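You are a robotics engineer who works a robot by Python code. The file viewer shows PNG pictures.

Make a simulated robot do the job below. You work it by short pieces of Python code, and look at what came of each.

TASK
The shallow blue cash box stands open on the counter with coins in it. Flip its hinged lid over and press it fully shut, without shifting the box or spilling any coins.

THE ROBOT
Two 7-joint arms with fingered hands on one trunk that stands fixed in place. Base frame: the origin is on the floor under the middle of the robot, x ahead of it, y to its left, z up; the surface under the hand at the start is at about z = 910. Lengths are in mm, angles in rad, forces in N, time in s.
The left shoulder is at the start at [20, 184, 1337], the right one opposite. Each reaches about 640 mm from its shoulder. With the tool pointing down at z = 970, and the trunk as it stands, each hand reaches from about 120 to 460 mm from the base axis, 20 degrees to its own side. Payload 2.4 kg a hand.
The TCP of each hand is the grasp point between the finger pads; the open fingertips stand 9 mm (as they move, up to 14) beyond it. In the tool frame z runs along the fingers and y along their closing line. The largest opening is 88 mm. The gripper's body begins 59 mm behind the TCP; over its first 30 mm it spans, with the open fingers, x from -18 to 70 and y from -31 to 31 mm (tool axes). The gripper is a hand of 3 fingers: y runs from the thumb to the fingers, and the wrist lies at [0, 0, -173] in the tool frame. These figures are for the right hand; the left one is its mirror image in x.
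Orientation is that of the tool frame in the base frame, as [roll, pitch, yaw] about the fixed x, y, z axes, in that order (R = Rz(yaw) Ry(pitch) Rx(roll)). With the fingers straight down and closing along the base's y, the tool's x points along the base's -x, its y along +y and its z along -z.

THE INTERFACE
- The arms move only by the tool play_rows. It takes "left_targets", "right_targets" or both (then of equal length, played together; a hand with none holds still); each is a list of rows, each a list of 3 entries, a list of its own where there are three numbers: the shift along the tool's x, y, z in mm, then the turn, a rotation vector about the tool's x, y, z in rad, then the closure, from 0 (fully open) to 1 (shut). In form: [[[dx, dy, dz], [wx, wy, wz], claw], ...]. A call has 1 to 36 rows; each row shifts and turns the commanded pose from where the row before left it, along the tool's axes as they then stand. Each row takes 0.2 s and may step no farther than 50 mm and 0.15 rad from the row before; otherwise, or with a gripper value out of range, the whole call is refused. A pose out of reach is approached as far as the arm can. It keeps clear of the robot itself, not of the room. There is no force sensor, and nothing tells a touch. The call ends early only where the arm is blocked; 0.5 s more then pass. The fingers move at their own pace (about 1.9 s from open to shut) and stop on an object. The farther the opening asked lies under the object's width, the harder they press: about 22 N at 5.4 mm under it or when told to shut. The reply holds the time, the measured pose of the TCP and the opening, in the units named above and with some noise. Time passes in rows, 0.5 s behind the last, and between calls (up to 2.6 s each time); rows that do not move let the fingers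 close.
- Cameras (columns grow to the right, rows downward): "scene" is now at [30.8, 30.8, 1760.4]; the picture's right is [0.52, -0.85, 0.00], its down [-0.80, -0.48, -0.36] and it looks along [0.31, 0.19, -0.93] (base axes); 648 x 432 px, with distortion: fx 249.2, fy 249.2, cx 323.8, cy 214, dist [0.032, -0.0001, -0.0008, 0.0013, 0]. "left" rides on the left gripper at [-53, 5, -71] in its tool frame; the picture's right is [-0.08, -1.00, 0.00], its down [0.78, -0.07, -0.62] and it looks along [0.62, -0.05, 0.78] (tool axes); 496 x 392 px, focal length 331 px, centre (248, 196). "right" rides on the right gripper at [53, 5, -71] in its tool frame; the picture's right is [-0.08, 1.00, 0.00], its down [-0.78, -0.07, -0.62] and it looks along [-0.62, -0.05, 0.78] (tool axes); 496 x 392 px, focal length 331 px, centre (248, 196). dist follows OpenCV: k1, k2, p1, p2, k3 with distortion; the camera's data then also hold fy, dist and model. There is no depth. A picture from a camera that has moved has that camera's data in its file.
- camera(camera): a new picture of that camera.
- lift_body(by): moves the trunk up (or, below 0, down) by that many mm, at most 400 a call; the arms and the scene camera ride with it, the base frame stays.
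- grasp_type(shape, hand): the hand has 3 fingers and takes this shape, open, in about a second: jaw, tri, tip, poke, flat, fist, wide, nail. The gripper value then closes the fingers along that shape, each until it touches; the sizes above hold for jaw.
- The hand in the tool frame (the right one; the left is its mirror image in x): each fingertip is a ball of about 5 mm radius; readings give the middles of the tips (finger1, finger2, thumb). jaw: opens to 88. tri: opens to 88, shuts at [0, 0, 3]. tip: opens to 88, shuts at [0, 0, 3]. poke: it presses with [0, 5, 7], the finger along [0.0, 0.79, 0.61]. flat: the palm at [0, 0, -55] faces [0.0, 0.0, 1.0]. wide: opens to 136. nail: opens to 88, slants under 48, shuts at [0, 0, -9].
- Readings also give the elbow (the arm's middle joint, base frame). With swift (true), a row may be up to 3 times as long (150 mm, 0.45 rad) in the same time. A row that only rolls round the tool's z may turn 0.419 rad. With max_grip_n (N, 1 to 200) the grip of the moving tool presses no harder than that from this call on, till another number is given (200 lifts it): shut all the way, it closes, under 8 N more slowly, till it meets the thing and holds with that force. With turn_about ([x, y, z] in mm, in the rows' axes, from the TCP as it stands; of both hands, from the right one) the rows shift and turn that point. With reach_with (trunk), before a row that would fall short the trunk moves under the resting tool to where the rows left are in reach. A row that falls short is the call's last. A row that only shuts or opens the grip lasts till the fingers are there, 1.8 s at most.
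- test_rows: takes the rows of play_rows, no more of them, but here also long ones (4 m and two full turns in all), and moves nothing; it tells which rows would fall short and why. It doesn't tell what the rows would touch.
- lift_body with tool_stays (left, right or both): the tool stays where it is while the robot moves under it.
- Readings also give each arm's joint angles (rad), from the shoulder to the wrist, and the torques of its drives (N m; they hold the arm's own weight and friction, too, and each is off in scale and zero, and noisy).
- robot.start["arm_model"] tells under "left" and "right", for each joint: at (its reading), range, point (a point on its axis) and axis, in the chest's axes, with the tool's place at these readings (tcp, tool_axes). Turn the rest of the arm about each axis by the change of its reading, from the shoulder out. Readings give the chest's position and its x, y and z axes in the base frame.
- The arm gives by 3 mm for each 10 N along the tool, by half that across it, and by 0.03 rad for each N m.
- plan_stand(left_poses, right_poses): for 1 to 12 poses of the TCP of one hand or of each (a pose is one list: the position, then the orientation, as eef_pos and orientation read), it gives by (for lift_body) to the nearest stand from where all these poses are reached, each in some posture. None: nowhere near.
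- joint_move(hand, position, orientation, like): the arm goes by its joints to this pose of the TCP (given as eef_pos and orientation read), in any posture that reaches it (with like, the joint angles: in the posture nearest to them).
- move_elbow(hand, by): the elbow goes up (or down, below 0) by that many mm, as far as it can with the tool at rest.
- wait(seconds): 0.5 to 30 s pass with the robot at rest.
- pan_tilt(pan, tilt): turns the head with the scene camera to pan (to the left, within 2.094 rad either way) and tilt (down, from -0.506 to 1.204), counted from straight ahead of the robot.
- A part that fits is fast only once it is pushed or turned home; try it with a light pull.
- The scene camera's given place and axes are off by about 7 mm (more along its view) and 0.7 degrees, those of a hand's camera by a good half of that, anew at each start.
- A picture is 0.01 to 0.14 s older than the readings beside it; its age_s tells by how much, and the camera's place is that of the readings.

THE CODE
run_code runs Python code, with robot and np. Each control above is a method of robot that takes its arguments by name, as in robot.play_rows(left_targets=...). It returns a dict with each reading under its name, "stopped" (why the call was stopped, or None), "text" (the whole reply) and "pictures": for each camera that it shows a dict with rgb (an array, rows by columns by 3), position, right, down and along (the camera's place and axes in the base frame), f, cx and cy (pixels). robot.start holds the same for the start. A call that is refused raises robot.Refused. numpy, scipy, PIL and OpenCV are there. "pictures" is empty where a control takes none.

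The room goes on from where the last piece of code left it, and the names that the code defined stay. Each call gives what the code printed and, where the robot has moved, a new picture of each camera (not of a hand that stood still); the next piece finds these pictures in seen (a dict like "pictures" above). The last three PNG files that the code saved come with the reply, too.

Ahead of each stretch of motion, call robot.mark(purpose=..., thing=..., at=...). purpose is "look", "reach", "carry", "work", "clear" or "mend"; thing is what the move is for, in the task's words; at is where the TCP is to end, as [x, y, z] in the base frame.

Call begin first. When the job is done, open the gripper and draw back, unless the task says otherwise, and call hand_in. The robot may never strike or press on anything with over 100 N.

Request:
begin()

```text
The code runs in /workdir/runs/start0.
time_s: 0.0
left_eef_pos: [118.0, 448.5, 1043.0]
left_orientation: [3.141, 0.0, -3.142]
left_grip_width: 87.7
left_shape: jaw
left_fingertips: [[-8.5, 49.0, 2.7], [7.9, 48.7, 2.6], [-0.1, -49.6, 2.6]]
left_joint angles: [2.487, 0.916, -0.899, 1.923, 0.504, -0.175, -0.108]
left_joint torques: [3.23, -5.09, -0.45, -0.56, 0.07, -0.08, -0.07]
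left_elbow: [110.1, 386.6, 1428.7]
right_eef_pos: [364.4, -184.6, 1043.5]
right_orientation: [3.141, 0.0, -3.141]
right_grip_width: 88.0
right_shape: jaw
right_fingertips: [[8.4, 48.4, 4.2], [-8.1, 49.0, 3.8], [0.0, -50.2, 3.6]]
right_joint angles: [1.958, 0.187, 0.208, 1.559, -0.597, -0.48, -1.122]
right_joint torques: [7.92, 0.14, 0.68, -1.39, 0.03, -0.04, -0.04]
right_elbow: [247.3, -221.1, 1401.6]
trunk travel left (down, up): [-550.0, 280.0]
chest position: [-0.2, -0.8, 1335.5]
chest axes: [[1.0, 0.0, -0.0002], [0.0, 1.0, -0.0001], [0.0002, 0.0001, 1.0]]
head pan, tilt: [0.546, 1.201]
at 0 s; pictures: scene, right, left
```

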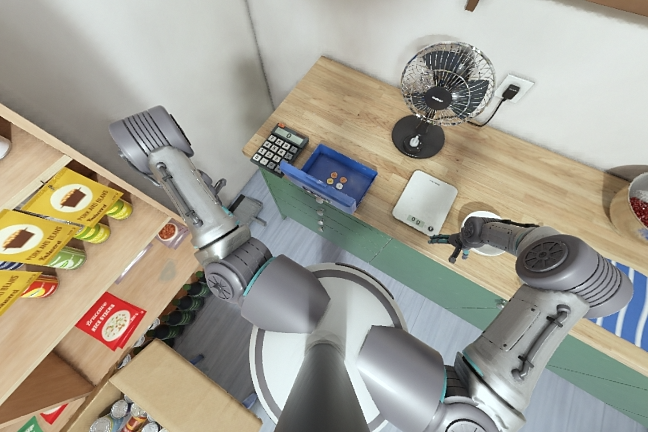

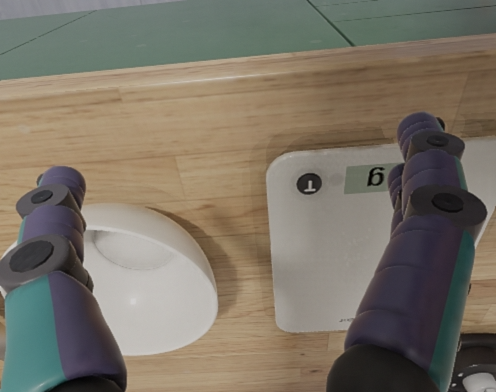

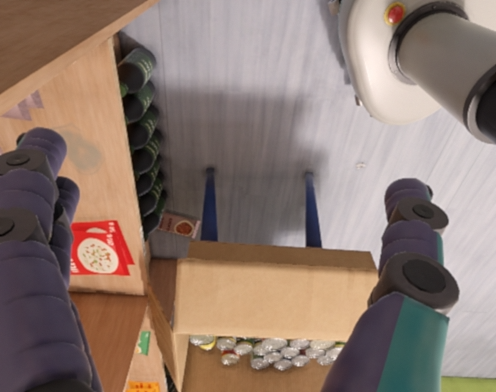

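```python
from PIL import Image
import cv2, json
S=robot.start
print(S.keys())
p=S['pictures']['scene']
print({k:v for k,v in p.items() if k!='rgb'})
im=Image.fromarray(p['rgb'])
im.crop((240,110,400,230)).resize((1280,960),Image.BICUBIC).save('crop.png')
print(json.dumps(S['arm_model']) )
print(S['text'])
```

```text
dict_keys(['stopped', 'text', 'time_s', 'left_eef_pos', 'left_orientation', 'left_grip_width', 'left_shape', 'left_fingertips', 'left_joint angles', 'left_joint torques', 'left_elbow', 'right_eef_pos', 'right_orientation', 'right_grip_width', 'right_shape', 'right_fingertips', 'right_joint angles', 'right_joint torques', 'right_elbow', 'trunk travel left (down, up)', 'chest position', 'chest axes', 'head pan, tilt', 'pictures', 'arm_model'])
{'position': array([  30.8,   30.8, 1760.4]), 'right': array([ 0.5193, -0.8546,  0.    ]), 'down': array([-0.7966, -0.4841, -0.3621]), 'along': array([ 0.3094,  0.1881, -0.9321]), 'f': 249.2, 'cx': 323.8, 'cy': 214.0, 'fy': 249.2, 'dist': array([ 0.032 , -0.0001, -0.0008,  0.0013,  0.    ]), 'model': 'radial', 'age_s': 0.038}
{"left": {"at": [2.48744, 0.917, -0.89867, 1.92335, 0.50457, -0.17436, -0.10821], "range": [[-1.15192, 2.96706], [-0.40143, 2.56563], [-2.56563, 2.56563], [0.03491, 2.51327], [-2.86234, 2.86234], [-2.00713, 2.00713], [-3.00197, 3.00197]], "point": [[19.7, 123.0, 0.2], [19.7, 184.2, 0.3], [46.2, 241.1, 34.9], [111.3, 386.5, 92.9], [120.1, 422.5, 27.3], [117.3, 448.4, -120.5], [117.3, 448.5, -175.5]], "axis": [[0.0, -1.0, -0.0001], [-0.7937, -0.0001, 0.6083], [-0.37, -0.7937, -0.4828], [-0.9217, 0.3787, 0.0837], [0.0185, -0.1727, 0.9848], [0.9942, 0.1079, 0.0002], [-0.0002, -0.0002, 1.0]], "slides": [false, false, false, false, false, false, false], "tcp": [117.4, 448.5, -293.6], "tool_axes": [[-1.0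, 0.0, -0.0002], [0.0, 1.0, 0.0002], [0.0002, 0.0002, -1.0]]}, "right": {"at": [1.95878, 0.18675, 0.20752, 1.55771, -0.59708, -0.48049, -1.1226], "range": [[-1.15192, 2.96706], [-0.40143, 2.56563], [-2.56563, 2.56563], [0.03491, 2.51327], [-2.86234, 2.86234], [-2.00713, 2.00713], [-3.00197, 3.00197]], "point": [[19.7, -123.3, 0.2], [19.7, -184.5, 0.2], [85.0, -197.8, 26.9], [247.9, -223.6, 65.8], [301.1, -214.4, 13.2], [363.8, -184.3, -119.8], [363.8, -184.4, -174.8]], "axis": [[0.0, -1.0, -0.0001], [0.3785, 0.0001, -0.9256], [0.9095, -0.1858, 0.3719], [0.0902, 0.9615, 0.2596], [0.4176, 0.2001, -0.8863], [0.4337, -0.901, 0.0009], [0.0013, -0.0004, -1.0]], "slides": [false, false, false, false, false, false, false], "tcp": [364.0, -184.4, -292.9], "tool_axes": [[-1.0, -0.0004, -0.0013], [-0.0004, 1.0, -0.0004], [0.0013, -0.0004, -1.0]]}}
time_s: 0.0
left_eef_pos: [118.0, 448.5, 1043.0]
left_orientation: [3.141, 0.0, -3.142]
left_grip_width: 87.7
left_shape: jaw
left_fingertips: [[-8.5, 49.0, 2.7], [7.9, 48.7, 2.6], [-0.1, -49.6, 2.6]]
left_joint angles: [2.487, 0.916, -0.899, 1.923, 0.504, -0.175, -0.108]
left_joint torques: [3.23, -5.09, -0.45, -0.56, 0.07, -0.08, -0.07]
left_elbow: [110.1, 386.6, 1428.7]
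right_eef_pos: [364.4, -184.6, 1043.5]
right_orientation: [3.141, 0.0, -3.141]
right_grip_width: 88.0
right_shape: jaw
right_fingertips: [[8.4, 48.4, 4.2], [-8.1, 49.0, 3.8], [0.0, -50.2, 3.6]]
right_joint angles: [1.958, 0.187, 0.208, 1.559, -0.597, -0.48, -1.122]
right_joint torques: [7.92, 0.14, 0.68, -1.39, 0.03, -0.04, -0.04]
right_elbow: [247.3, -221.1, 1401.6]
trunk travel left (down, up): [-550.0, 280.0]
chest position: [-0.2, -0.8, 1335.5]
chest axes: [[1.0, 0.0, -0.0002], [0.0, 1.0, -0.0001], [0.0002, 0.0001, 1.0]]
head pan, tilt: [0.546, 1.201]
at 0 s; pictures: crop.png
```

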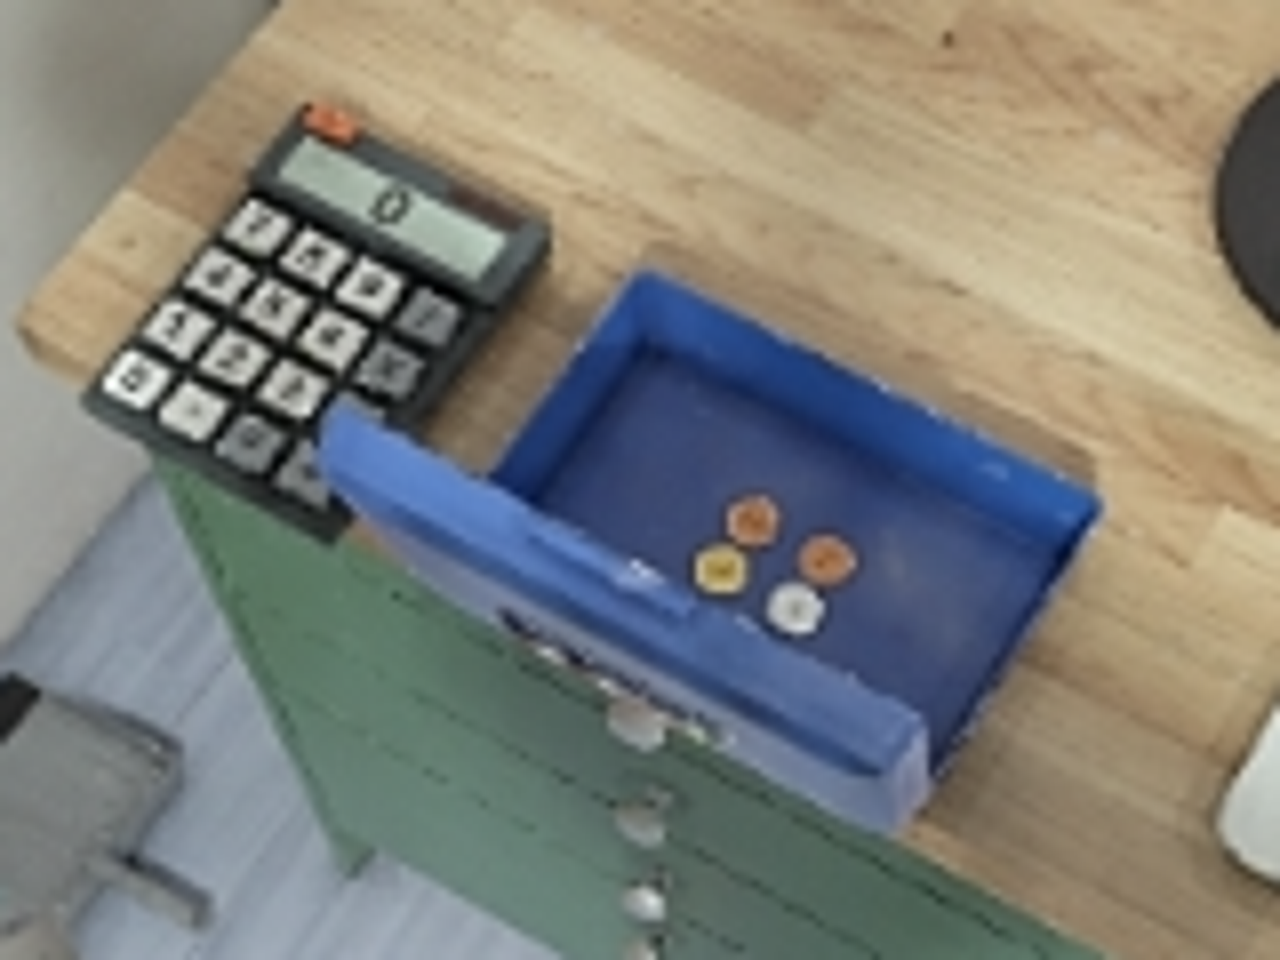

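```python
def ray(p,u,v):
    K=np.array([[p['f'],0,p['cx']],[0,p.get('fy',p['f']),p['cy']],[0,0,1.]])
    d=p.get('dist',np.zeros(5))
    xy=cv2.undistortPoints(np.array([[[u,v]]],float),K,np.array(d,float))[0,0]
    r=xy[0]*np.array(p['right'])+xy[1]*np.array(p['down'])+np.array(p['along'])
    return r/np.linalg.norm(r)
def bp(p,u,v,z):
    r=ray(p,u,v); o=np.array(p['position']); return o+r*(z-o[2])/r[2]
def proj(p,P):
    P=np.atleast_2d(np.array(P,float))-np.array(p['position'])
    C=np.stack([P@p['right'],P@p['down'],P@p['along']],1)
    K=np.array([[p['f'],0,p['cx']],[0,p.get('fy',p['f']),p['cy']],[0,0,1.]])
    uv,_=cv2.projectPoints(C,np.zeros(3),np.zeros(3),K,np.array(p.get('dist',np.zeros(5)),float))
    return uv[:,0]
ims=[robot.camera(camera='scene')['pictures']['scene'] for i in range(6)]
p0=ims[-1]
avg=np.mean([i['rgb'].astype(float) for i in ims],0)
A0=avg.copy()
Image.fromarray(avg.astype(np.uint8)).crop((270,130,390,220)).resize((1440,1080),Image.LANCZOS).save('crop.png')
def c2(u,v): return (240+(u+.5)/8-.5,110+(v+.5)/8-.5)
for n,(u,v),zs in [('far left rim',(640,268),(940,950,960)),('far right rim',(1102,498),(940,950,960)),('far left floor',(645,345),(912,)),('far right floor',(1055,555),(912,)),('near right rim',(932,785),(940,950,960)),
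  ('lid tl rim',(340,398),(1050,1070,1090)),('lid tr rim',(920,715),(1050,1070,1090)),('lid tl top',(320,470),(1050,1070,1090)),('lid tr top',(880,772),(1050,1070,1090)),('lid br top',(895,830),(940,950,960)),('counter corner',(20,320),(910,)),('counter edge',(1100,950),(910,))]:
    print(n,[bp(p0,*c2(u,v),z).round(0).tolist() for z in zs])
```

```text
far left rim [[552.0, 367.0, 940.0], [545.0, 363.0, 950.0], [539.0, 359.0, 960.0]]
far right rim [[553.0, 113.0, 940.0], [547.0, 112.0, 950.0], [541.0, 111.0, 960.0]]
far left floor [[531.0, 352.0, 912.0]]
far right floor [[532.0, 120.0, 912.0]]
near right rim [[383.0, 111.0, 940.0], [379.0, 110.0, 950.0], [375.0, 109.0, 960.0]]
lid tl rim [[361.0, 395.0, 1050.0], [352.0, 385.0, 1070.0], [343.0, 374.0, 1090.0]]
lid tr rim [[360.0, 118.0, 1050.0], [351.0, 116.0, 1070.0], [341.0, 113.0, 1090.0]]
lid tl top [[329.0, 382.0, 1050.0], [320.0, 372.0, 1070.0], [312.0, 362.0, 1090.0]]
lid tr top [[331.0, 120.0, 1050.0], [322.0, 117.0, 1070.0], [314.0, 115.0, 1090.0]]
lid br top [[356.0, 114.0, 940.0], [352.0, 113.0, 950.0], [348.0, 112.0, 960.0]]
counter corner [[380.0, 631.0, 910.0]]
counter edge [[365.0, 11.0, 910.0]]
at 0 s; pictures: crop.png
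```

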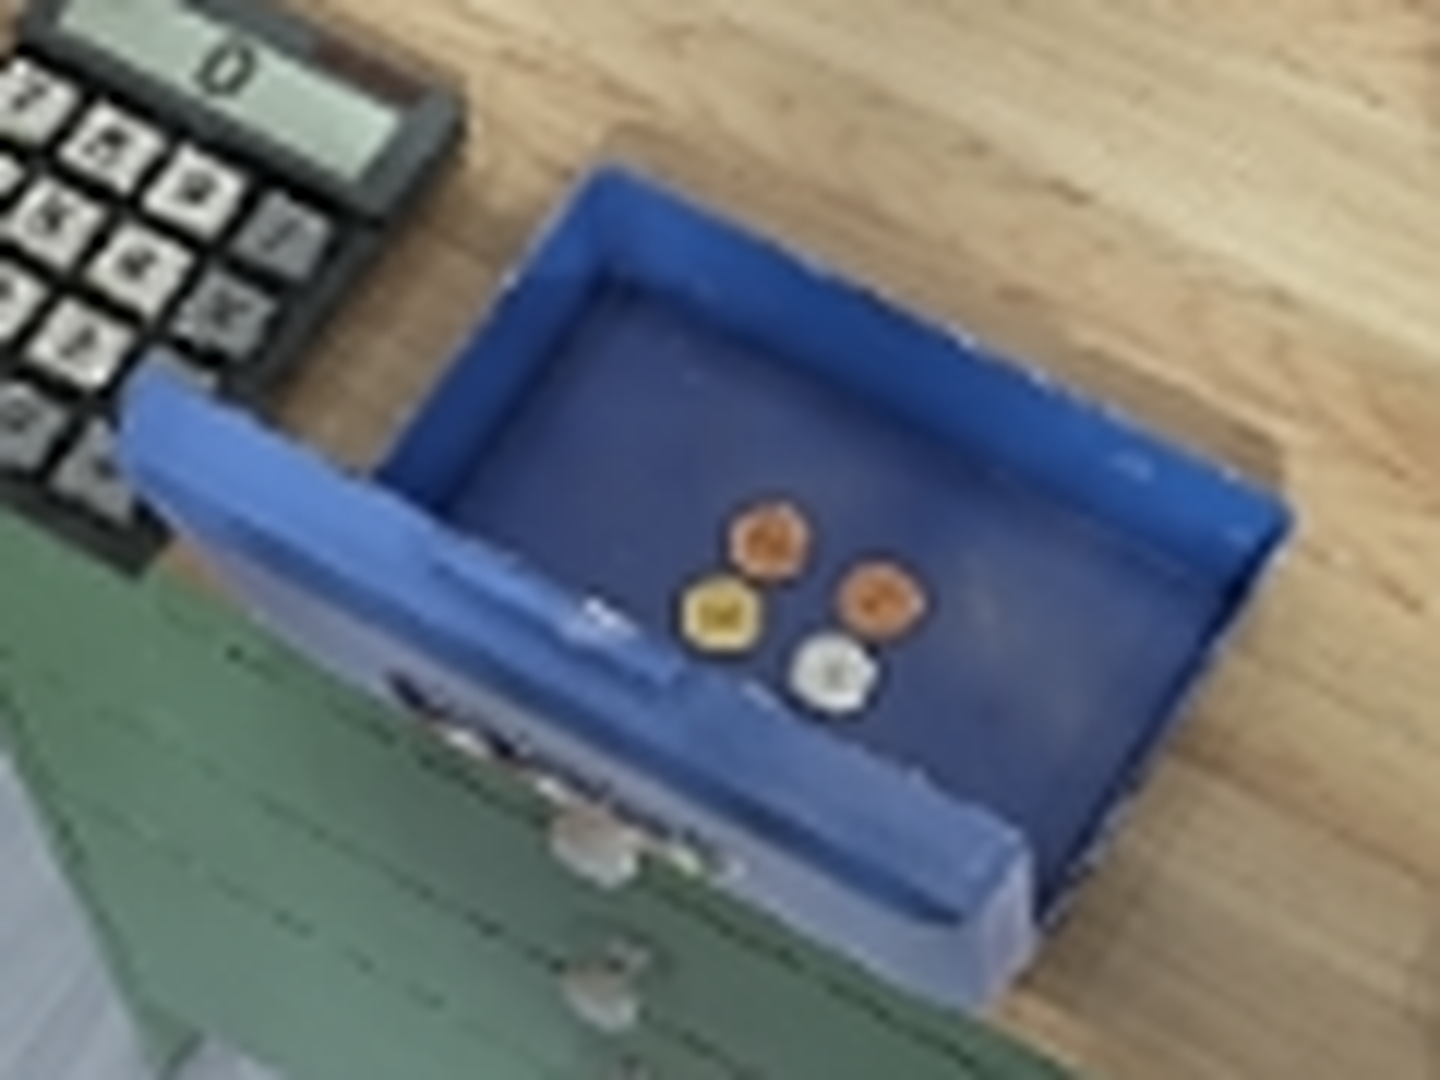

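```python
from scipy.optimize import least_squares
from scipy.spatial.transform import Rotation as Rot
def c3(u,v): return (270+(u+.5)/12-.5,130+(v+.5)/12-.5)
obs=np.array([c3(*q) for q in [(608,160),(1297,512),(612,275),(1225,590),(152,350),(1027,835),(115,440),(965,918),(985,1012),(1035,950)]])
def model(q):
    hx,hy,yaw,W,D,H,T,a=q
    Rz=Rot.from_euler('z',yaw).as_matrix()
    def B(x,y,z): return np.array([hx,hy,910])+Rz@np.array([x,y,z])
    def L(r,y,t): return B(r*np.cos(a)-t*np.sin(a),y,H+r*np.sin(a)+t*np.cos(a))
    return np.array([B(D,W/2,H),B(D,-W/2,H),B(D-3,W/2-3,3),B(D-3,-W/2+3,3),L(D,W/2,0),L(D,-W/2,0),L(D,W/2,T),L(D,-W/2,T),L(0,-W/2,T),L(0,-W/2,0)])
r=least_squares(lambda q:(proj(p0,model(q))-obs).ravel(),[370,235,0,240,165,55,27,1.83])
print(r.x.round(3),np.degrees(r.x[-1]),r.fun.round(1)); print(model(r.x).round(0))
R0=np.diag([-1.,1,-1])
def ori(th,psi=0): return Rot.from_euler('z',psi,degrees=True).as_matrix()@Rot.from_euler('y',-th,degrees=True).as_matrix()@R0
def mkrows(cur,poses):
    P,R=cur; rows=[]
    for (Q,Rn,c) in poses:
        d=R.T@(np.array(Q,float)-P); w=Rot.from_matrix(R.T@Rn).as_rotvec()
        rows.append([d.tolist(),w.tolist(),float(c)]); P=np.array(Q,float);R=Rn
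    return rows,(P,R)
cur=(np.array(S['left_eef_pos'],float),Rot.from_euler('xyz',S['left_orientation']).as_matrix())
for th0,th1 in [(30,40),(40,40),(20,45)]:
    poses=[([255,235,1105],ori(th0),1),([295,235,1095],ori(th0),1),([345,235,1108],ori(th0),1),([420,235,1103],ori((th0+th1)/2),1),([480,235,1060],ori(th1),1),([510,235,992],ori(th1),1)]
    rows,_=mkrows(cur,poses)
    print(th0,th1,robot.test_rows(left_targets=rows)['text'])
```

```text
[ 3.69663e+02  2.32021e+02 -1.00000e-03  2.44656e+02  1.65995e+02
  5.59270e+01  2.38490e+01  1.83600e+00] 105.18183021353178 [-0.1  0.3 -0.4 -0.1  0.  -0.1  1.8  0.8  0.3  0.7 -0.6 -0.8 -0.7  0.1
  0.3 -0.3  0.2  0.2 -0.5 -0.6]
[[ 536.  354.  966.]
 [ 536.  110.  966.]
 [ 533.  351.  913.]
 [ 533.  113.  913.]
 [ 326.  354. 1126.]
 [ 326.  110. 1126.]
 [ 303.  354. 1120.]
 [ 303.  110. 1120.]
 [ 347.  110.  960.]
 [ 370.  110.  966.]]
30 40 left hand would fall short: row 1 (row 1: joint 4 at its end (1 is at the shoulder); short by 70.0 mm and 0.14 rad; another posture of the arm reaches the last pose; with reach_with the robot looks for a place from which the rows are in reach)
left fingertips at the last pose, as now bent (base frame): [[518.0, 284.0, 995.0], [505.0, 284.0, 984.0], [512.0, 185.0, 990.0]]
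40 40 left hand would fall short: row 1 (row 1: joint 4 at its end (1 is at the shoulder); short by 86.0 mm and 0.244 rad; another posture of the arm reaches the last pose; with reach_with the robot looks for a place from which the rows are in reach)
left fingertips at the last pose, as now bent (base frame): [[518.0, 284.0, 995.0], [505.0, 284.0, 984.0], [512.0, 185.0, 990.0]]
20 45 every row is in reach
left fingertips at the last pose, as now bent (base frame): [[517.0, 284.0, 995.0], [506.0, 284.0, 984.0], [512.0, 185.0, 990.0]]
at 0 s; pictures: scene
```

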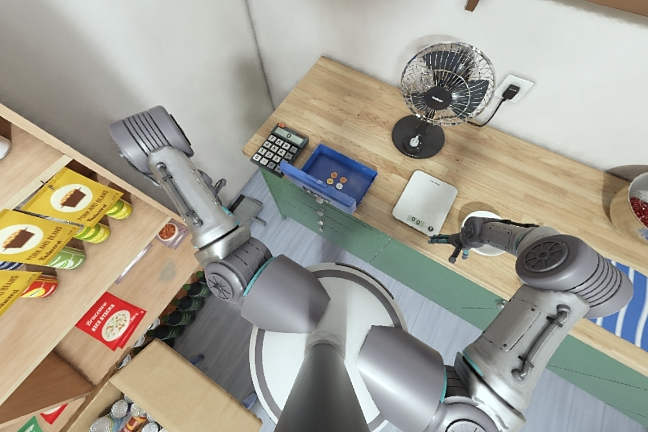

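```python
AM=S['arm_model']['left']
chest=np.array(S['chest position'])
def fk(q):
    T=np.eye(4); pts=[]
    for i in range(7):
        a=np.array(AM['axis'][i]);a/=np.linalg.norm(a);pt=np.array(AM['point'][i])
        pts.append((T[:3,:3]@pt+T[:3,3]+chest,T[:3,:3]@a))
        Ri=Rot.from_rotvec(a*(q[i]-AM['at'][i])).as_matrix()
        Ti=np.eye(4);Ti[:3,:3]=Ri;Ti[:3,3]=pt-Ri@pt
        T=T@Ti
    return T[:3,:3]@np.array(AM['tcp'])+T[:3,3]+chest, T[:3,:3]@np.array(AM['tool_axes']).T, pts
for q4 in (0.035,0.5,1.0,1.923,2.3,2.513):
    q=np.array(AM['at']);q[3]=q4
    _,_,pts=fk(q); print(q4,np.linalg.norm(pts[5][0]-pts[1][0]))
def approach(P0,P1,th,psi,n=10):
    out=[]
    for i in range(1,n+1):
        s=i/n; s=s*s*(3-2*s)*0.5+0.5*s
        out.append((P0+(np.array(P1)-P0)*s,ori(th*s,psi*s),1))
    return out
for th,psi,P1 in [(25,0,[265,232,1098]),(30,0,[268,240,1095]),(30,-20,[265,240,1098]),(35,-25,[265,245,1095]),(30,-30,[265,240,1098])]:
    poses=approach(cur[0],P1,th,psi)+[([300,235,1098],ori(th,psi),1),([345,235,1108],ori(th,psi),1),([420,235,1103],ori(35,psi/2),1),([480,235,1060],ori(40),1),([510,232,985],ori(40),1)]
    rows,_=mkrows(cur,poses)
    w=np.array(P1)-173*ori(th,psi)[:,2]
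    print(th,psi,np.linalg.norm(w-[20,184,1336]).round(),robot.test_rows(left_targets=rows)['text'].split('\n')[0])
```

```text
0.035 460.7504864754929
0.5 458.5879836542813
1.0 428.80614694723
1.923 306.5243604020603
2.3 236.27386124931377
2.513 192.78948810852958
25 0 196.0 every row is in reach
30 0 194.0 every row is in reach
30 -20 205.0 every row is in reach
35 -25 211.0 every row is in reach
30 -30 216.0 every row is in reach
at 0 s; pictures: scene
```

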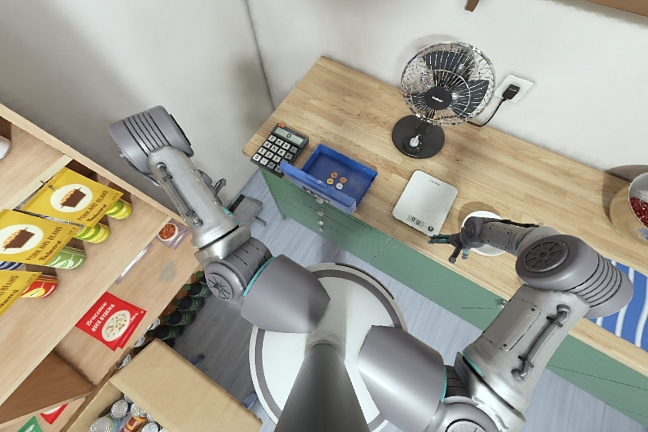

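```python
def show(r,h='left'):
    for k in ['stopped','time_s',h+'_eef_pos',h+'_orientation',h+'_grip_width',h+'_fingertips',h+'_joint angles',h+'_joint torques',h+'_elbow','chest position']: print(k,r.get(k))
def go(poses,**kw):
    global cur
    rows,new=mkrows(cur,poses)
    r=robot.play_rows(left_targets=rows,**kw); cur=new
    show(r); print('cmd',cur[0].round(1)); return r
P1=[268,238,1098]
robot.mark(purpose='reach',thing='hinged lid of the cash box',at=P1)
r1=go(approach(cur[0],P1,30,-20,10))
```

```text
stopped None
time_s 2.5
left_eef_pos [269.9, 242.0, 1098.1]
left_orientation [3.141, 0.524, 2.794]
left_grip_width 31.0
left_fingertips [[-7.8, 18.3, 3.7], [8.6, 17.9, 3.6], [0.6, -24.9, 3.0]]
left_joint angles [2.522, 1.086, -0.094, 2.44, 0.44, 0.543, -0.138]
left_joint torques [4.7, -3.6, 0.9, 0.26, -0.07, -0.19, -0.07]
left_elbow [104.9, 396.2, 1410.1]
chest position [-0.2, -0.9, 1335.5]
cmd [ 268.  238. 1098.]
at 3 s; pictures: scene, left
```

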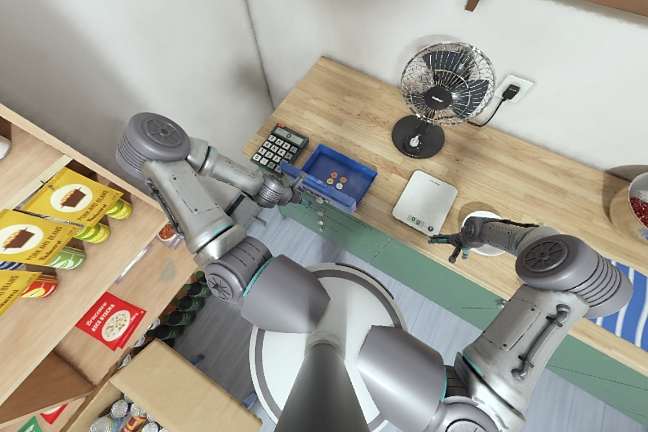

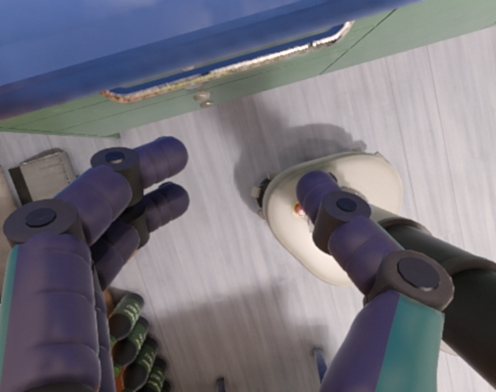

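```python
rc=robot.camera(camera='left'); show(rc)
pl=rc['pictures']['left']; print({k:v for k,v in pl.items() if k!='rgb'})
Q=r.x.copy()
def Lp(rr,y,t,a,q=None):
    hx,hy,yaw,W,D,H,T,_=Q if q is None else q
    return np.array([hx,hy,910])+Rot.from_euler('z',yaw).as_matrix()@np.array([rr*np.cos(a)-t*np.sin(a),y,H+rr*np.sin(a)+t*np.cos(a)])
def overlay(p,a,sc=2,name='ov.png',box=None):
    W,D,H,T=Q[3:7]
    im=cv2.resize(p['rgb'],None,fx=sc,fy=sc,interpolation=cv2.INTER_CUBIC)
    def line(A,B,col):
        pts=np.linspace(A,B,30); z=(pts-p['position'])@p['along']; pts=pts[z>15]
        if len(pts)<2: return
        uv=(proj(p,pts)+.5)*sc-.5
        for u in uv:
            if abs(u).max()<1e4: cv2.circle(im,tuple(int(round(x)) for x in u),1,col,-1)
    for t,col in ((0,(255,255,0)),(T,(255,0,0))):
        c=[Lp(0,-W/2,t,a),Lp(D,-W/2,t,a),Lp(D,W/2,t,a),Lp(0,W/2,t,a)]
        for i in range(4): line(c[i],c[(i+1)%4],col)
    c=[Lp(0,-W/2,-H,0),Lp(D,-W/2,-H,0),Lp(D,W/2,-H,0),Lp(0,W/2,-H,0)]
    for i in range(4): line(c[i],c[(i+1)%4],(0,255,0))
    I=Image.fromarray(im)
    if box: I=I.crop([b*sc for b in box])
    I.save(name)
overlay(pl,Q[7])
ps=robot.camera(camera='scene')['pictures']['scene']
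overlay(ps,Q[7],8,'ov2.png',(250,130,390,230))
Rm=Rot.from_euler('xyz',rc['left_orientation']).as_matrix()
tips=np.array(rc['left_eef_pos'])+np.array(rc['left_fingertips'])@Rm.T
print(tips, (proj(ps,tips)+.5-[250,130])*8, proj(pl,tips)*2)
```

```text
stopped None
time_s None
left_eef_pos None
left_orientation None
left_grip_width None
left_fingertips None
left_joint angles None
left_joint torques None
left_elbow None
chest position None
{'position': array([ 281.8,  242.3, 1185.4]), 'right': array([-0.2687, -0.9622,  0.0426]), 'down': array([-0.9504,  0.2721,  0.1505]), 'along': array([-0.1565,  0.    , -0.9877]), 'f': 330.8, 'cx': 248.0, 'cy': 196.0, 'age_s': 0.024}
Traceback (most recent call last):
  File "code6", line 28, in <module>
    Rm=Rot.from_euler('xyz',rc['left_orientation']).as_matrix()
                            ~~^^^^^^^^^^^^^^^^^^^^
KeyError: 'left_orientation'
at 3 s; pictures: ov.png, ov2.png
```

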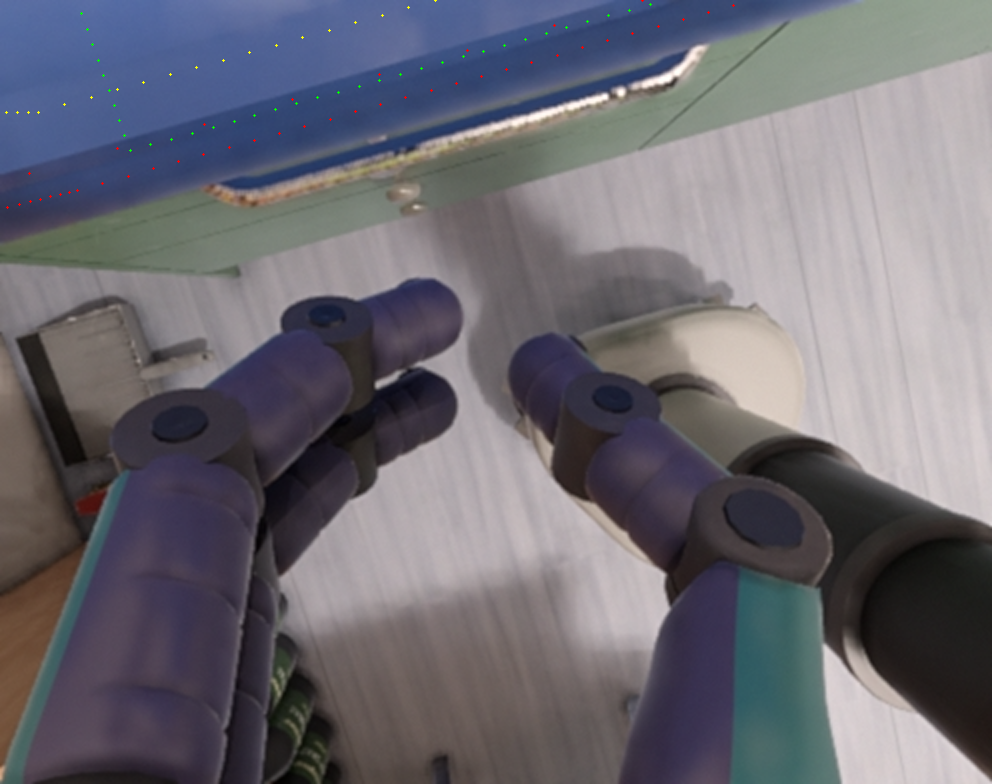

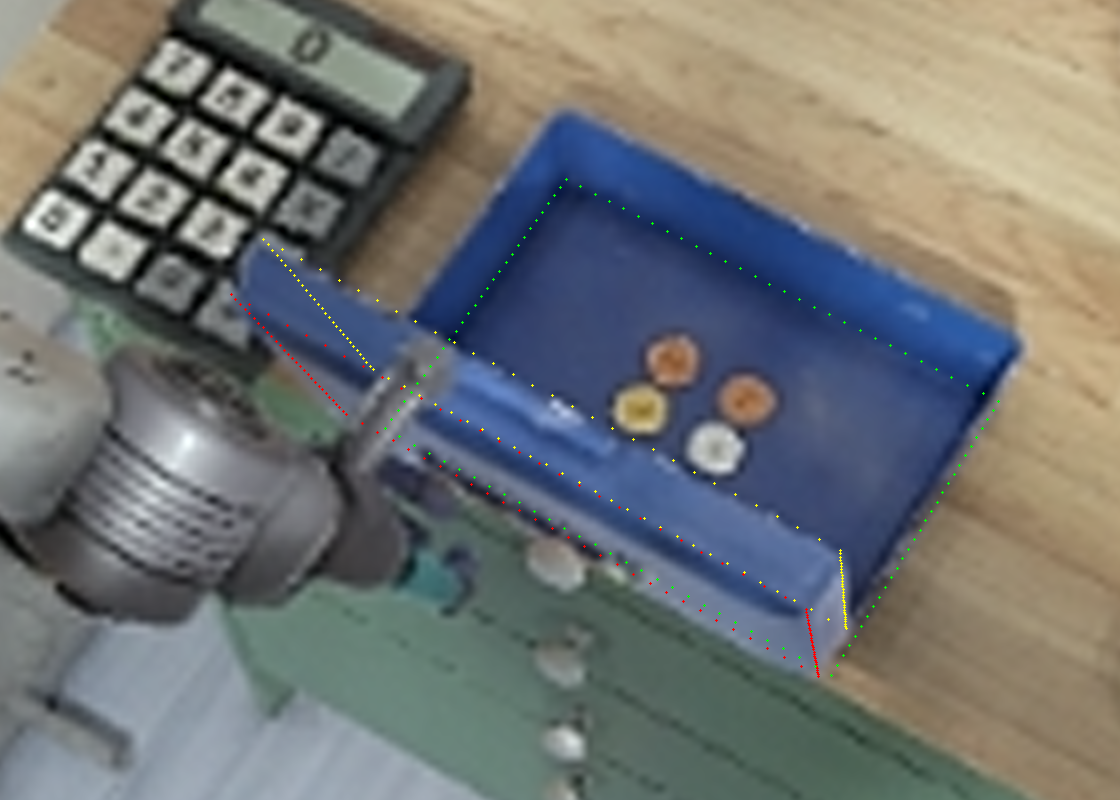

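```python
def xz_int(pa,uva,pb,uvb):
    ra,rb=ray(pa,*uva),ray(pb,*uvb); oa,ob=pa['position'],pb['position']
    t=np.linalg.solve(np.array([[ra[0],-rb[0]],[ra[2],-rb[2]]]),(ob-oa)[[0,2]])
    return (oa+t[0]*ra).round(1),(ob+t[1]*rb).round(1)
h=lambda u,v:((u+.5)/2-.5,(v+.5)/2-.5)
print('outer edge',xz_int(pl,h(450,122),p0,c3(560,742)))
print('bevel start',xz_int(pl,h(450,62),p0,c3(560,690)))
print('handle',xz_int(pl,h(450,148),p0,c3(560,790)))
print('handle L',xz_int(pl,h(245,200),p0,c3(450,735)))
print('handle R',xz_int(pl,h(685,78),p0,c3(725,870)))
print('knob1',xz_int(pl,h(400,168),p0,c3(595,845)))
print('knob2',xz_int(pl,h(403,192),p0,c3(600,990)))
Rm=Rot.from_euler('xyz',r1['left_orientation']).as_matrix()
tips=np.array([[-8,5,3],[8,5,3],[0,-6,3]])@ori(30,-20).T+cur[0]
print(tips, (proj(ps,tips)+.5-[250,130])*8, proj(pl,tips)*2)
print(cur[0]+ori(30,-20)@[-53,5,-71])
```

```text
outer edge (array([ 306. ,  238.1, 1084.1]), array([ 306. ,  224.9, 1084.1]))
bevel start (array([ 300.7,  238.5, 1125.8]), array([ 300.7,  220.2, 1125.8]))
handle (array([ 311.1,  237.8, 1042. ]), array([ 311.1,  229.5, 1042. ]))
handle L (array([ 315.4,  285.6, 1027.1]), array([ 315.4,  268. , 1027.1]))
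handle R (array([ 309.4,  191.5, 1053.5]), array([ 309.4,  177.8, 1053.5]))
knob1 (array([318.3, 250.8, 999.7]), array([318.3, 223.9, 999.7]))
knob2 (array([341.5, 261.2, 819.3]), array([341.5, 240. , 819.3]))
[[ 277.6300211   239.81584783 1099.40192379]
 [ 264.6092582   244.55501795 1091.40192379]
 [ 267.35741807  231.84881406 1095.40192379]] [[456.91056696 516.54156016]
 [428.4408681  547.21648619]
 [460.76329037 553.15698263]] [[494.81896542 317.36671967]
 [485.2313754  411.42550425]
 [569.32969462 372.67671839]]
[ 279.48228979  239.14167716 1185.98780367]
at 3 s; pictures: none, as the robot has not moved
```

```python
def arcpose(a,rr=140,t=33):
    s=np.clip((105-a)/85,0,1)
    R=ori(30+4*s,-20*(1-s))
    tip=Lp(rr,0,t,np.radians(a)); tip[1]=238
    return (tip-R@np.array([-8,5,3.]),R,1)
pa=arcpose(105)
poses=[(cur[0]+(pa[0]-cur[0])*s,pa[1],1) for s in (0.35,0.7,1.0)]+[arcpose(a) for a in (102,99,96,93)]
for p_ in poses: print(p_[0].round(1))
robot.mark(purpose='work',thing='hinged lid of the cash box',at=poses[-1][0].round(0).tolist())
r2=go(poses)
ps=robot.camera(camera='scene')['pictures']['scene']
overlay(ps,np.radians(93),8,'ov2.png',(250,130,390,230))
```

```text
[ 276.4  237.4 1095.6]
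[ 284.7  236.7 1093.2]
[ 291.9  236.2 1091.2]
[ 298.7  236.1 1094.6]
[ 305.6  235.9 1097.6]
[ 312.7  235.8 1100.2]
[ 319.9  235.7 1102.5]
stopped None
time_s 5.2
left_eef_pos [321.0, 235.2, 1103.1]
left_orientation [-3.141, 0.529, 2.843]
left_grip_width 0.0
left_fingertips [[-8.0, -5.0, 1.3], [8.3, -3.6, 0.9], [0.3, 7.4, -2.0]]
left_joint angles [2.349, 0.934, 0.15, 2.26, 0.613, 0.476, -0.101]
left_joint torques [5.24, -3.49, 1.62, -0.05, -0.02, 0.02, -0.04]
left_elbow [142.1, 374.8, 1418.8]
chest position [0.8, 0.5, 1334.5]
cmd [ 319.9  235.7 1102.5]
at 5 s; pictures: scene, left, ov2.png
```

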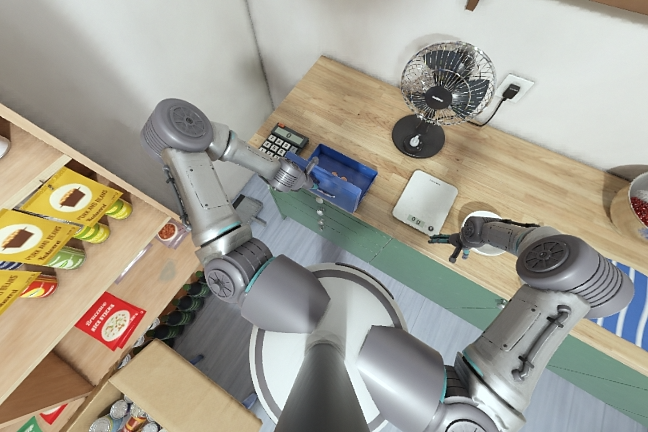

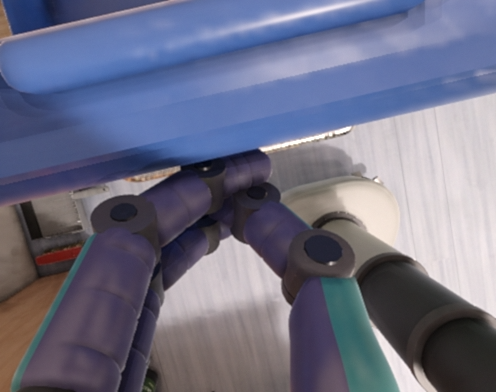

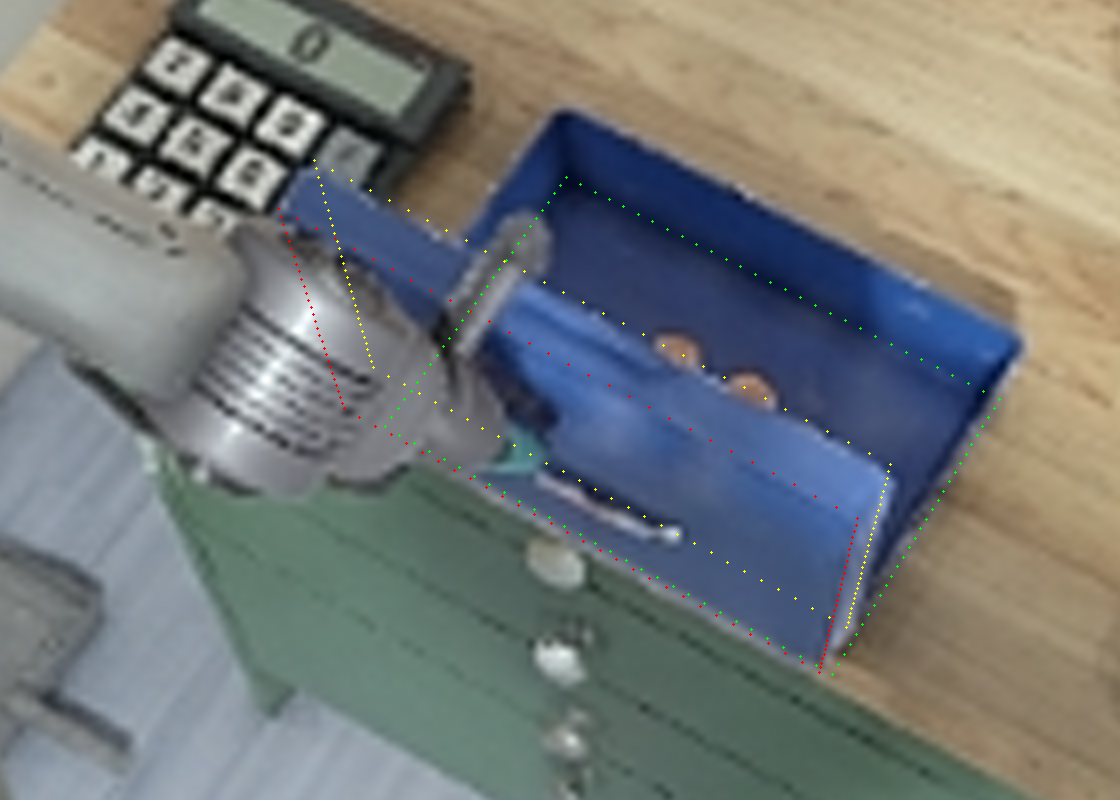

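```python
angs=[90,86,82,78,74,69,63,56,49,42,35,28,22,17,13]
poses=[arcpose(a) for a in angs]
rows,_=mkrows(cur,poses+[arcpose(0),arcpose(-5)])
t=robot.test_rows(left_targets=rows)['text']; print(t)
assert 'every row is in reach' in t
robot.mark(purpose='work',thing='hinged lid of the cash box',at=poses[-1][0].round(0).tolist())
r3=go(poses)
ps=robot.camera(camera='scene')['pictures']['scene']
overlay(ps,0,8,'ov2.png',(270,120,410,230))
```

```text
every row is in reach
left fingertips at the last pose, as now bent (base frame): [[511.0, 228.0, 988.0], [497.0, 229.0, 980.0], [503.0, 239.0, 986.0]]
stopped None
time_s 10.8
left_eef_pos [490.8, 232.7, 1026.6]
left_orientation [-3.138, 0.592, -3.14]
left_grip_width 0.0
left_fingertips [[-7.8, -4.0, 0.5], [8.3, -3.6, 0.9], [-0.2, 5.1, -1.3]]
left_joint angles [1.703, 0.325, 0.295, 1.19, 1.133, 0.136, 0.028]
left_joint torques [9.93, -0.47, 0.73, -1.29, -0.02, 0.05, -0.03]
left_elbow [249.1, 252.6, 1338.4]
chest position [1.1, 0.5, 1334.5]
cmd [ 490.3  233.  1027.6]
at 11 s; pictures: scene, left, ov2.png
```

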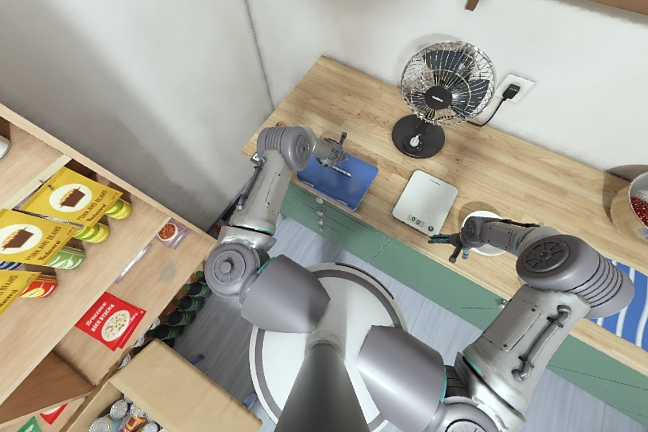

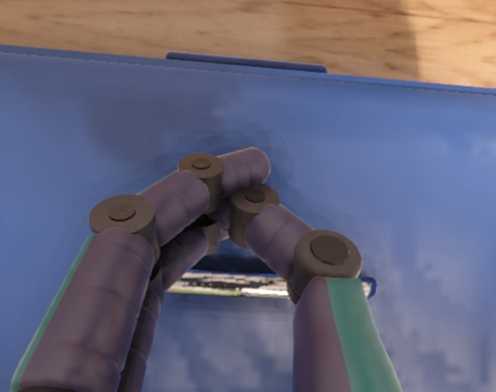

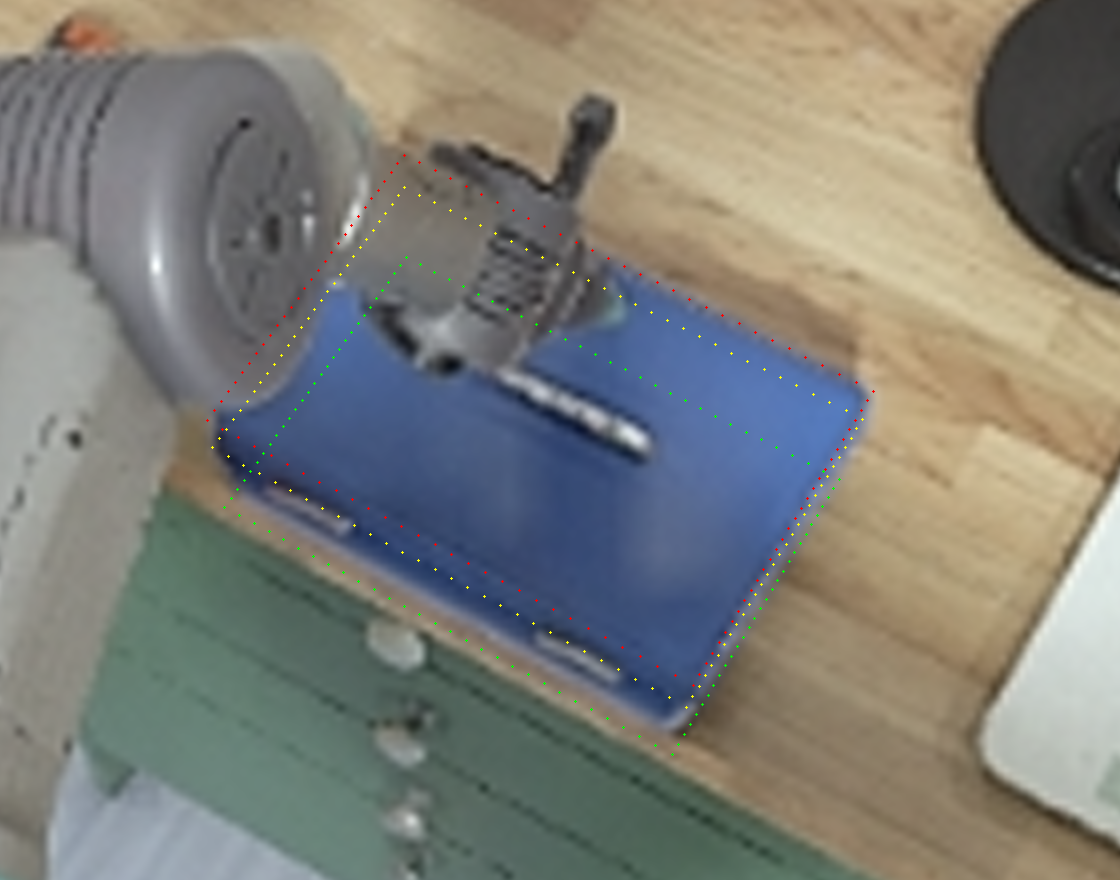

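```python
pl=robot.camera(camera='left')['pictures']['left']; pl3=pl
ims=[robot.camera(camera='scene')['pictures']['scene'] for i in range(6)]
ps=dict(ims[-1]); ps['rgb']=np.mean([i['rgb'].astype(float) for i in ims],0).astype(np.uint8); ps3=ps
print(ps['position'],p0['position'],ps['along'],p0['along'],pl['position'])
Image.fromarray(ps['rgb']).crop((280,135,390,220)).resize((1320,1020),Image.LANCZOS).save('crop.png')
overlay(pl,0,3)
s8=lambda u,v:(270+(u+.5)/8-.5,120+(v+.5)/8-.5)
print('front edge',xz_int(pl,(248,66),ps,s8(740,325)))
print('handle',xz_int(pl,(248,287),ps,s8(560,400)))
```

```text
[  30.9   30.6 1758.6] [  30.8   30.8 1760.4] [ 0.3093  0.1882 -0.9321] [ 0.3094  0.1881 -0.9321] [ 494.9  238.1 1115.4]
front edge (array([532. , 234.7, 994.6]), array([532. , 175.2, 994.6]))
handle (array([ 453.7,  229.3, 1000.5]), array([ 453.7,  223.2, 1000.5]))
at 14 s; pictures: crop.png, ov.png
```

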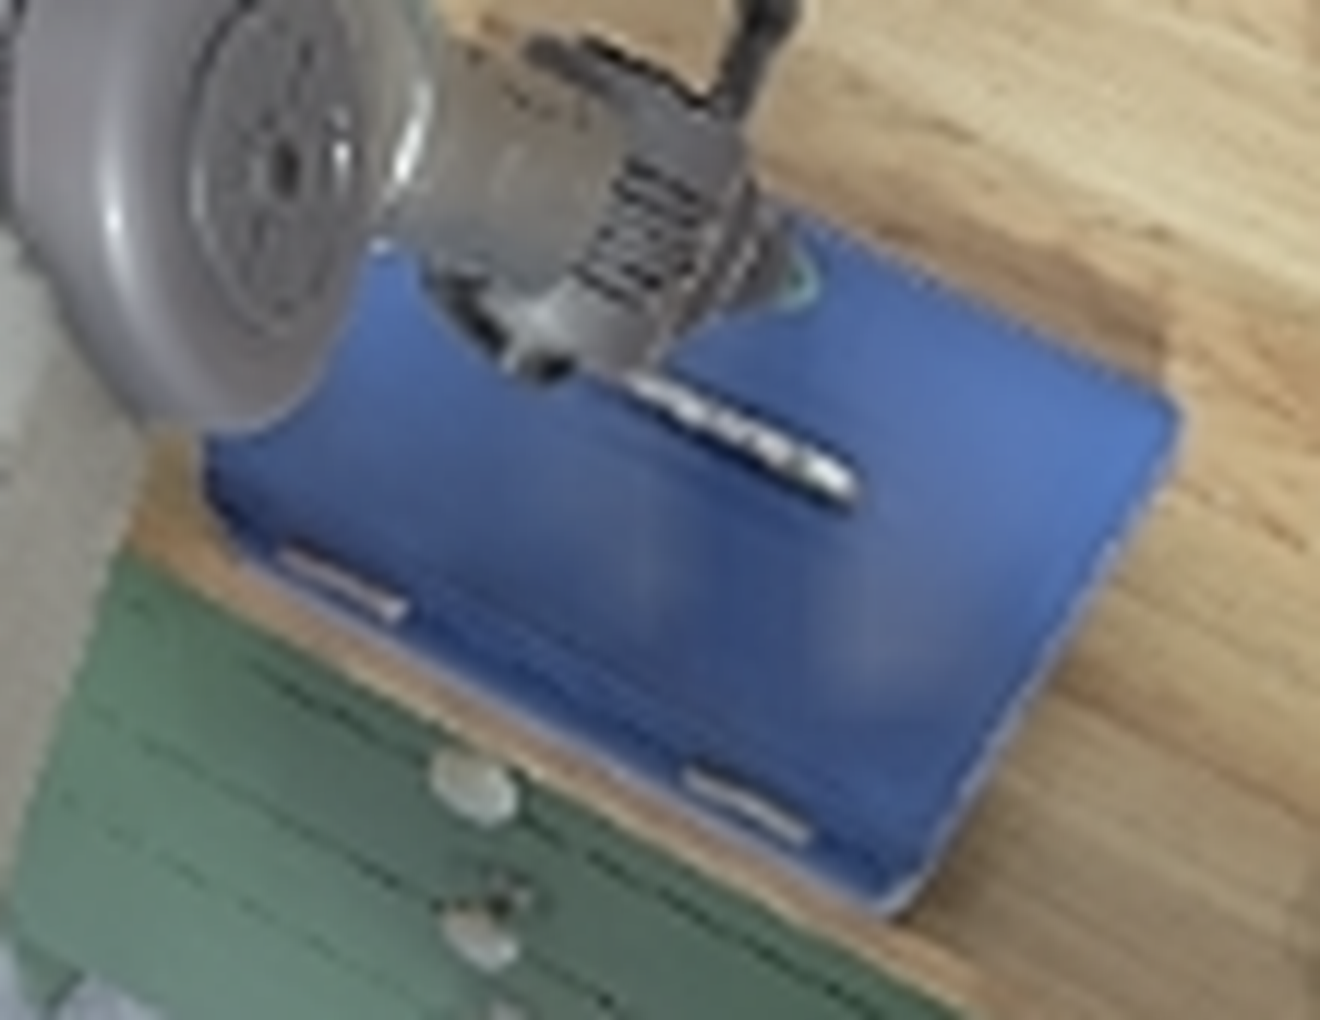

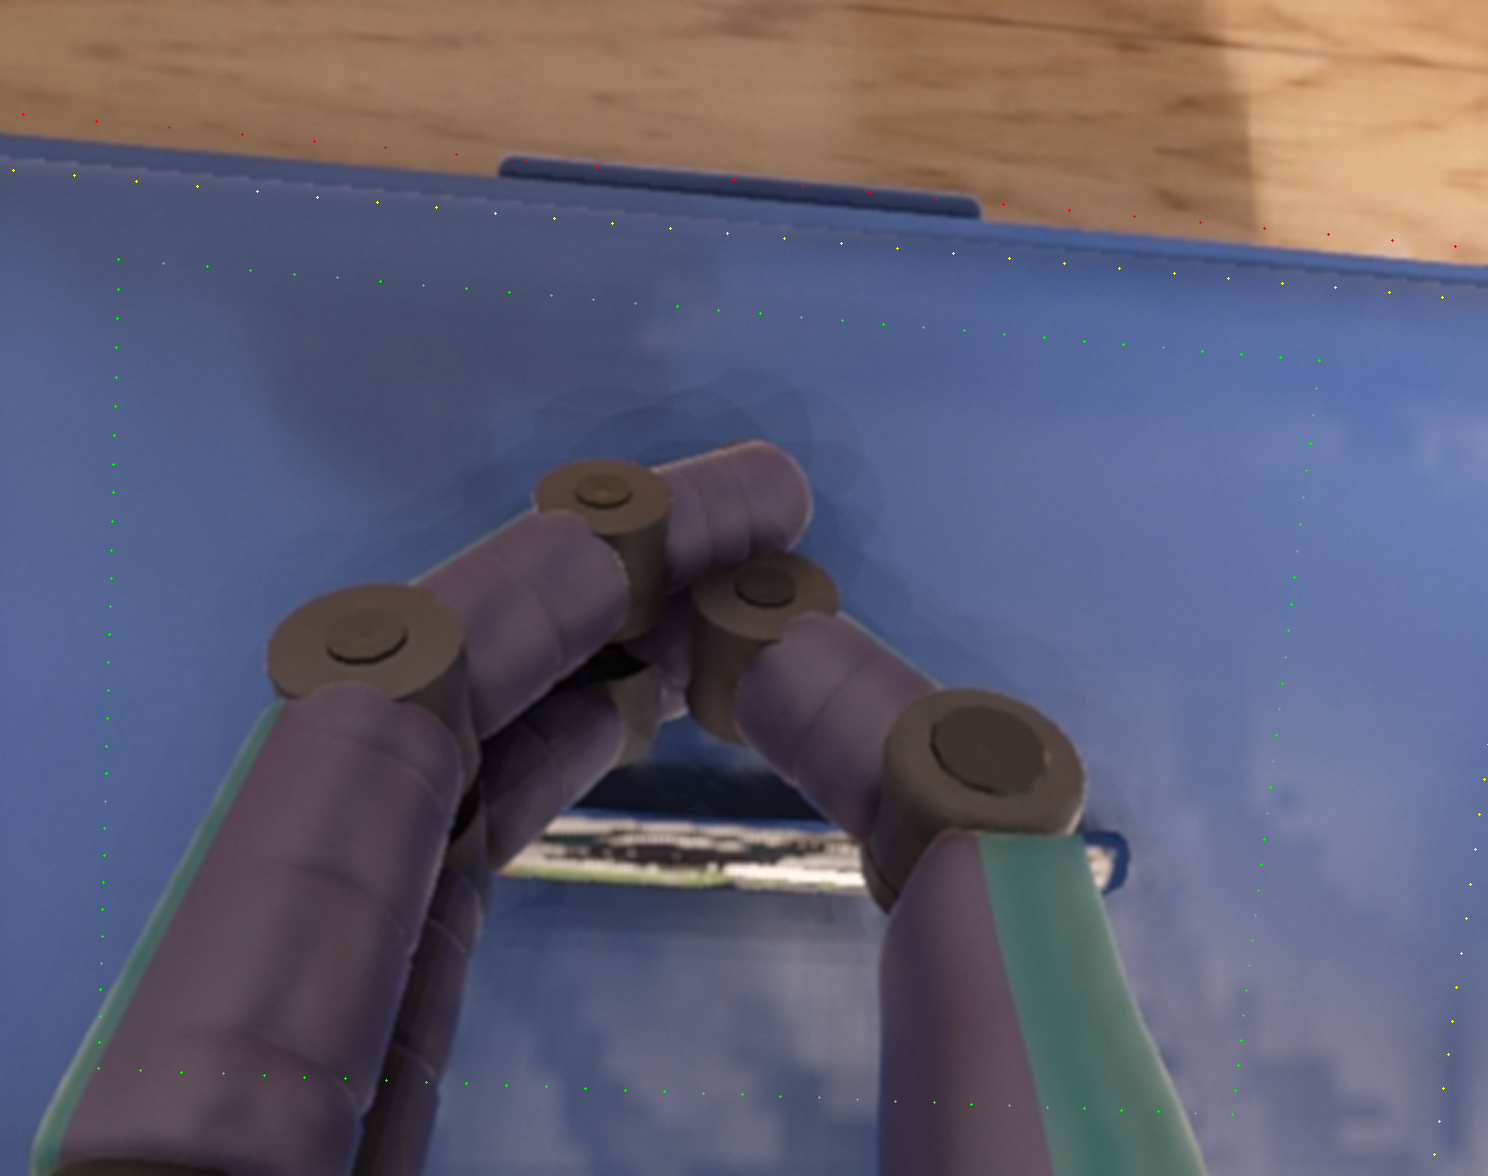

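```python
Rp=ori(34,0)
def est(r,tau0=None):
    q=np.array(r['left_joint angles']); P,R,pts=fk(q)
    J=np.array([np.cross(a,P-p)/1000 for p,a in pts])
    return J
poses=[([501,234,1024],Rp,1),([510,234,1018],Rp,1),([514,234,1012],Rp,1),([514,234,1007],Rp,1),([514,234,1003],Rp,1),([514,234,999],Rp,1)]
robot.mark(purpose='work',thing='lid of the cash box, pressed shut',at=[514,234,999])
r4=go(poses)
print(est(r4).round(3))
pl4=robot.camera(camera='left')['pictures']['left']; print(pl4['position'])
overlay(pl4,0,2)
```

```text
stopped None
time_s 15.3
left_eef_pos [513.6, 235.3, 1002.7]
left_orientation [3.139, 0.594, 3.14]
left_grip_width 0.0
left_fingertips [[-7.8, -4.0, 0.5], [7.6, -4.9, -0.3], [-0.2, 5.1, -1.3]]
left_joint angles [1.51, -0.01, -0.325, 0.829, 1.319, -0.253, 0.468]
left_joint torques [5.17, -2.44, 0.3, -0.13, -0.03, -1.06, -0.07]
left_elbow [256.0, 187.8, 1293.3]
chest position [-0.6, -0.3, 1333.4]
cmd [514. 234. 999.]
[[ 0.33  -0.     0.494]
 [-0.051  0.513  0.003]
 [-0.006 -0.3   -0.056]
 [-0.29   0.09  -0.242]
 [ 0.032 -0.02   0.021]
 [ 0.064  0.154  0.045]
 [ 0.     0.     0.   ]]
[ 517.6  240.1 1092. ]
at 15 s; pictures: scene, left, ov.png
```

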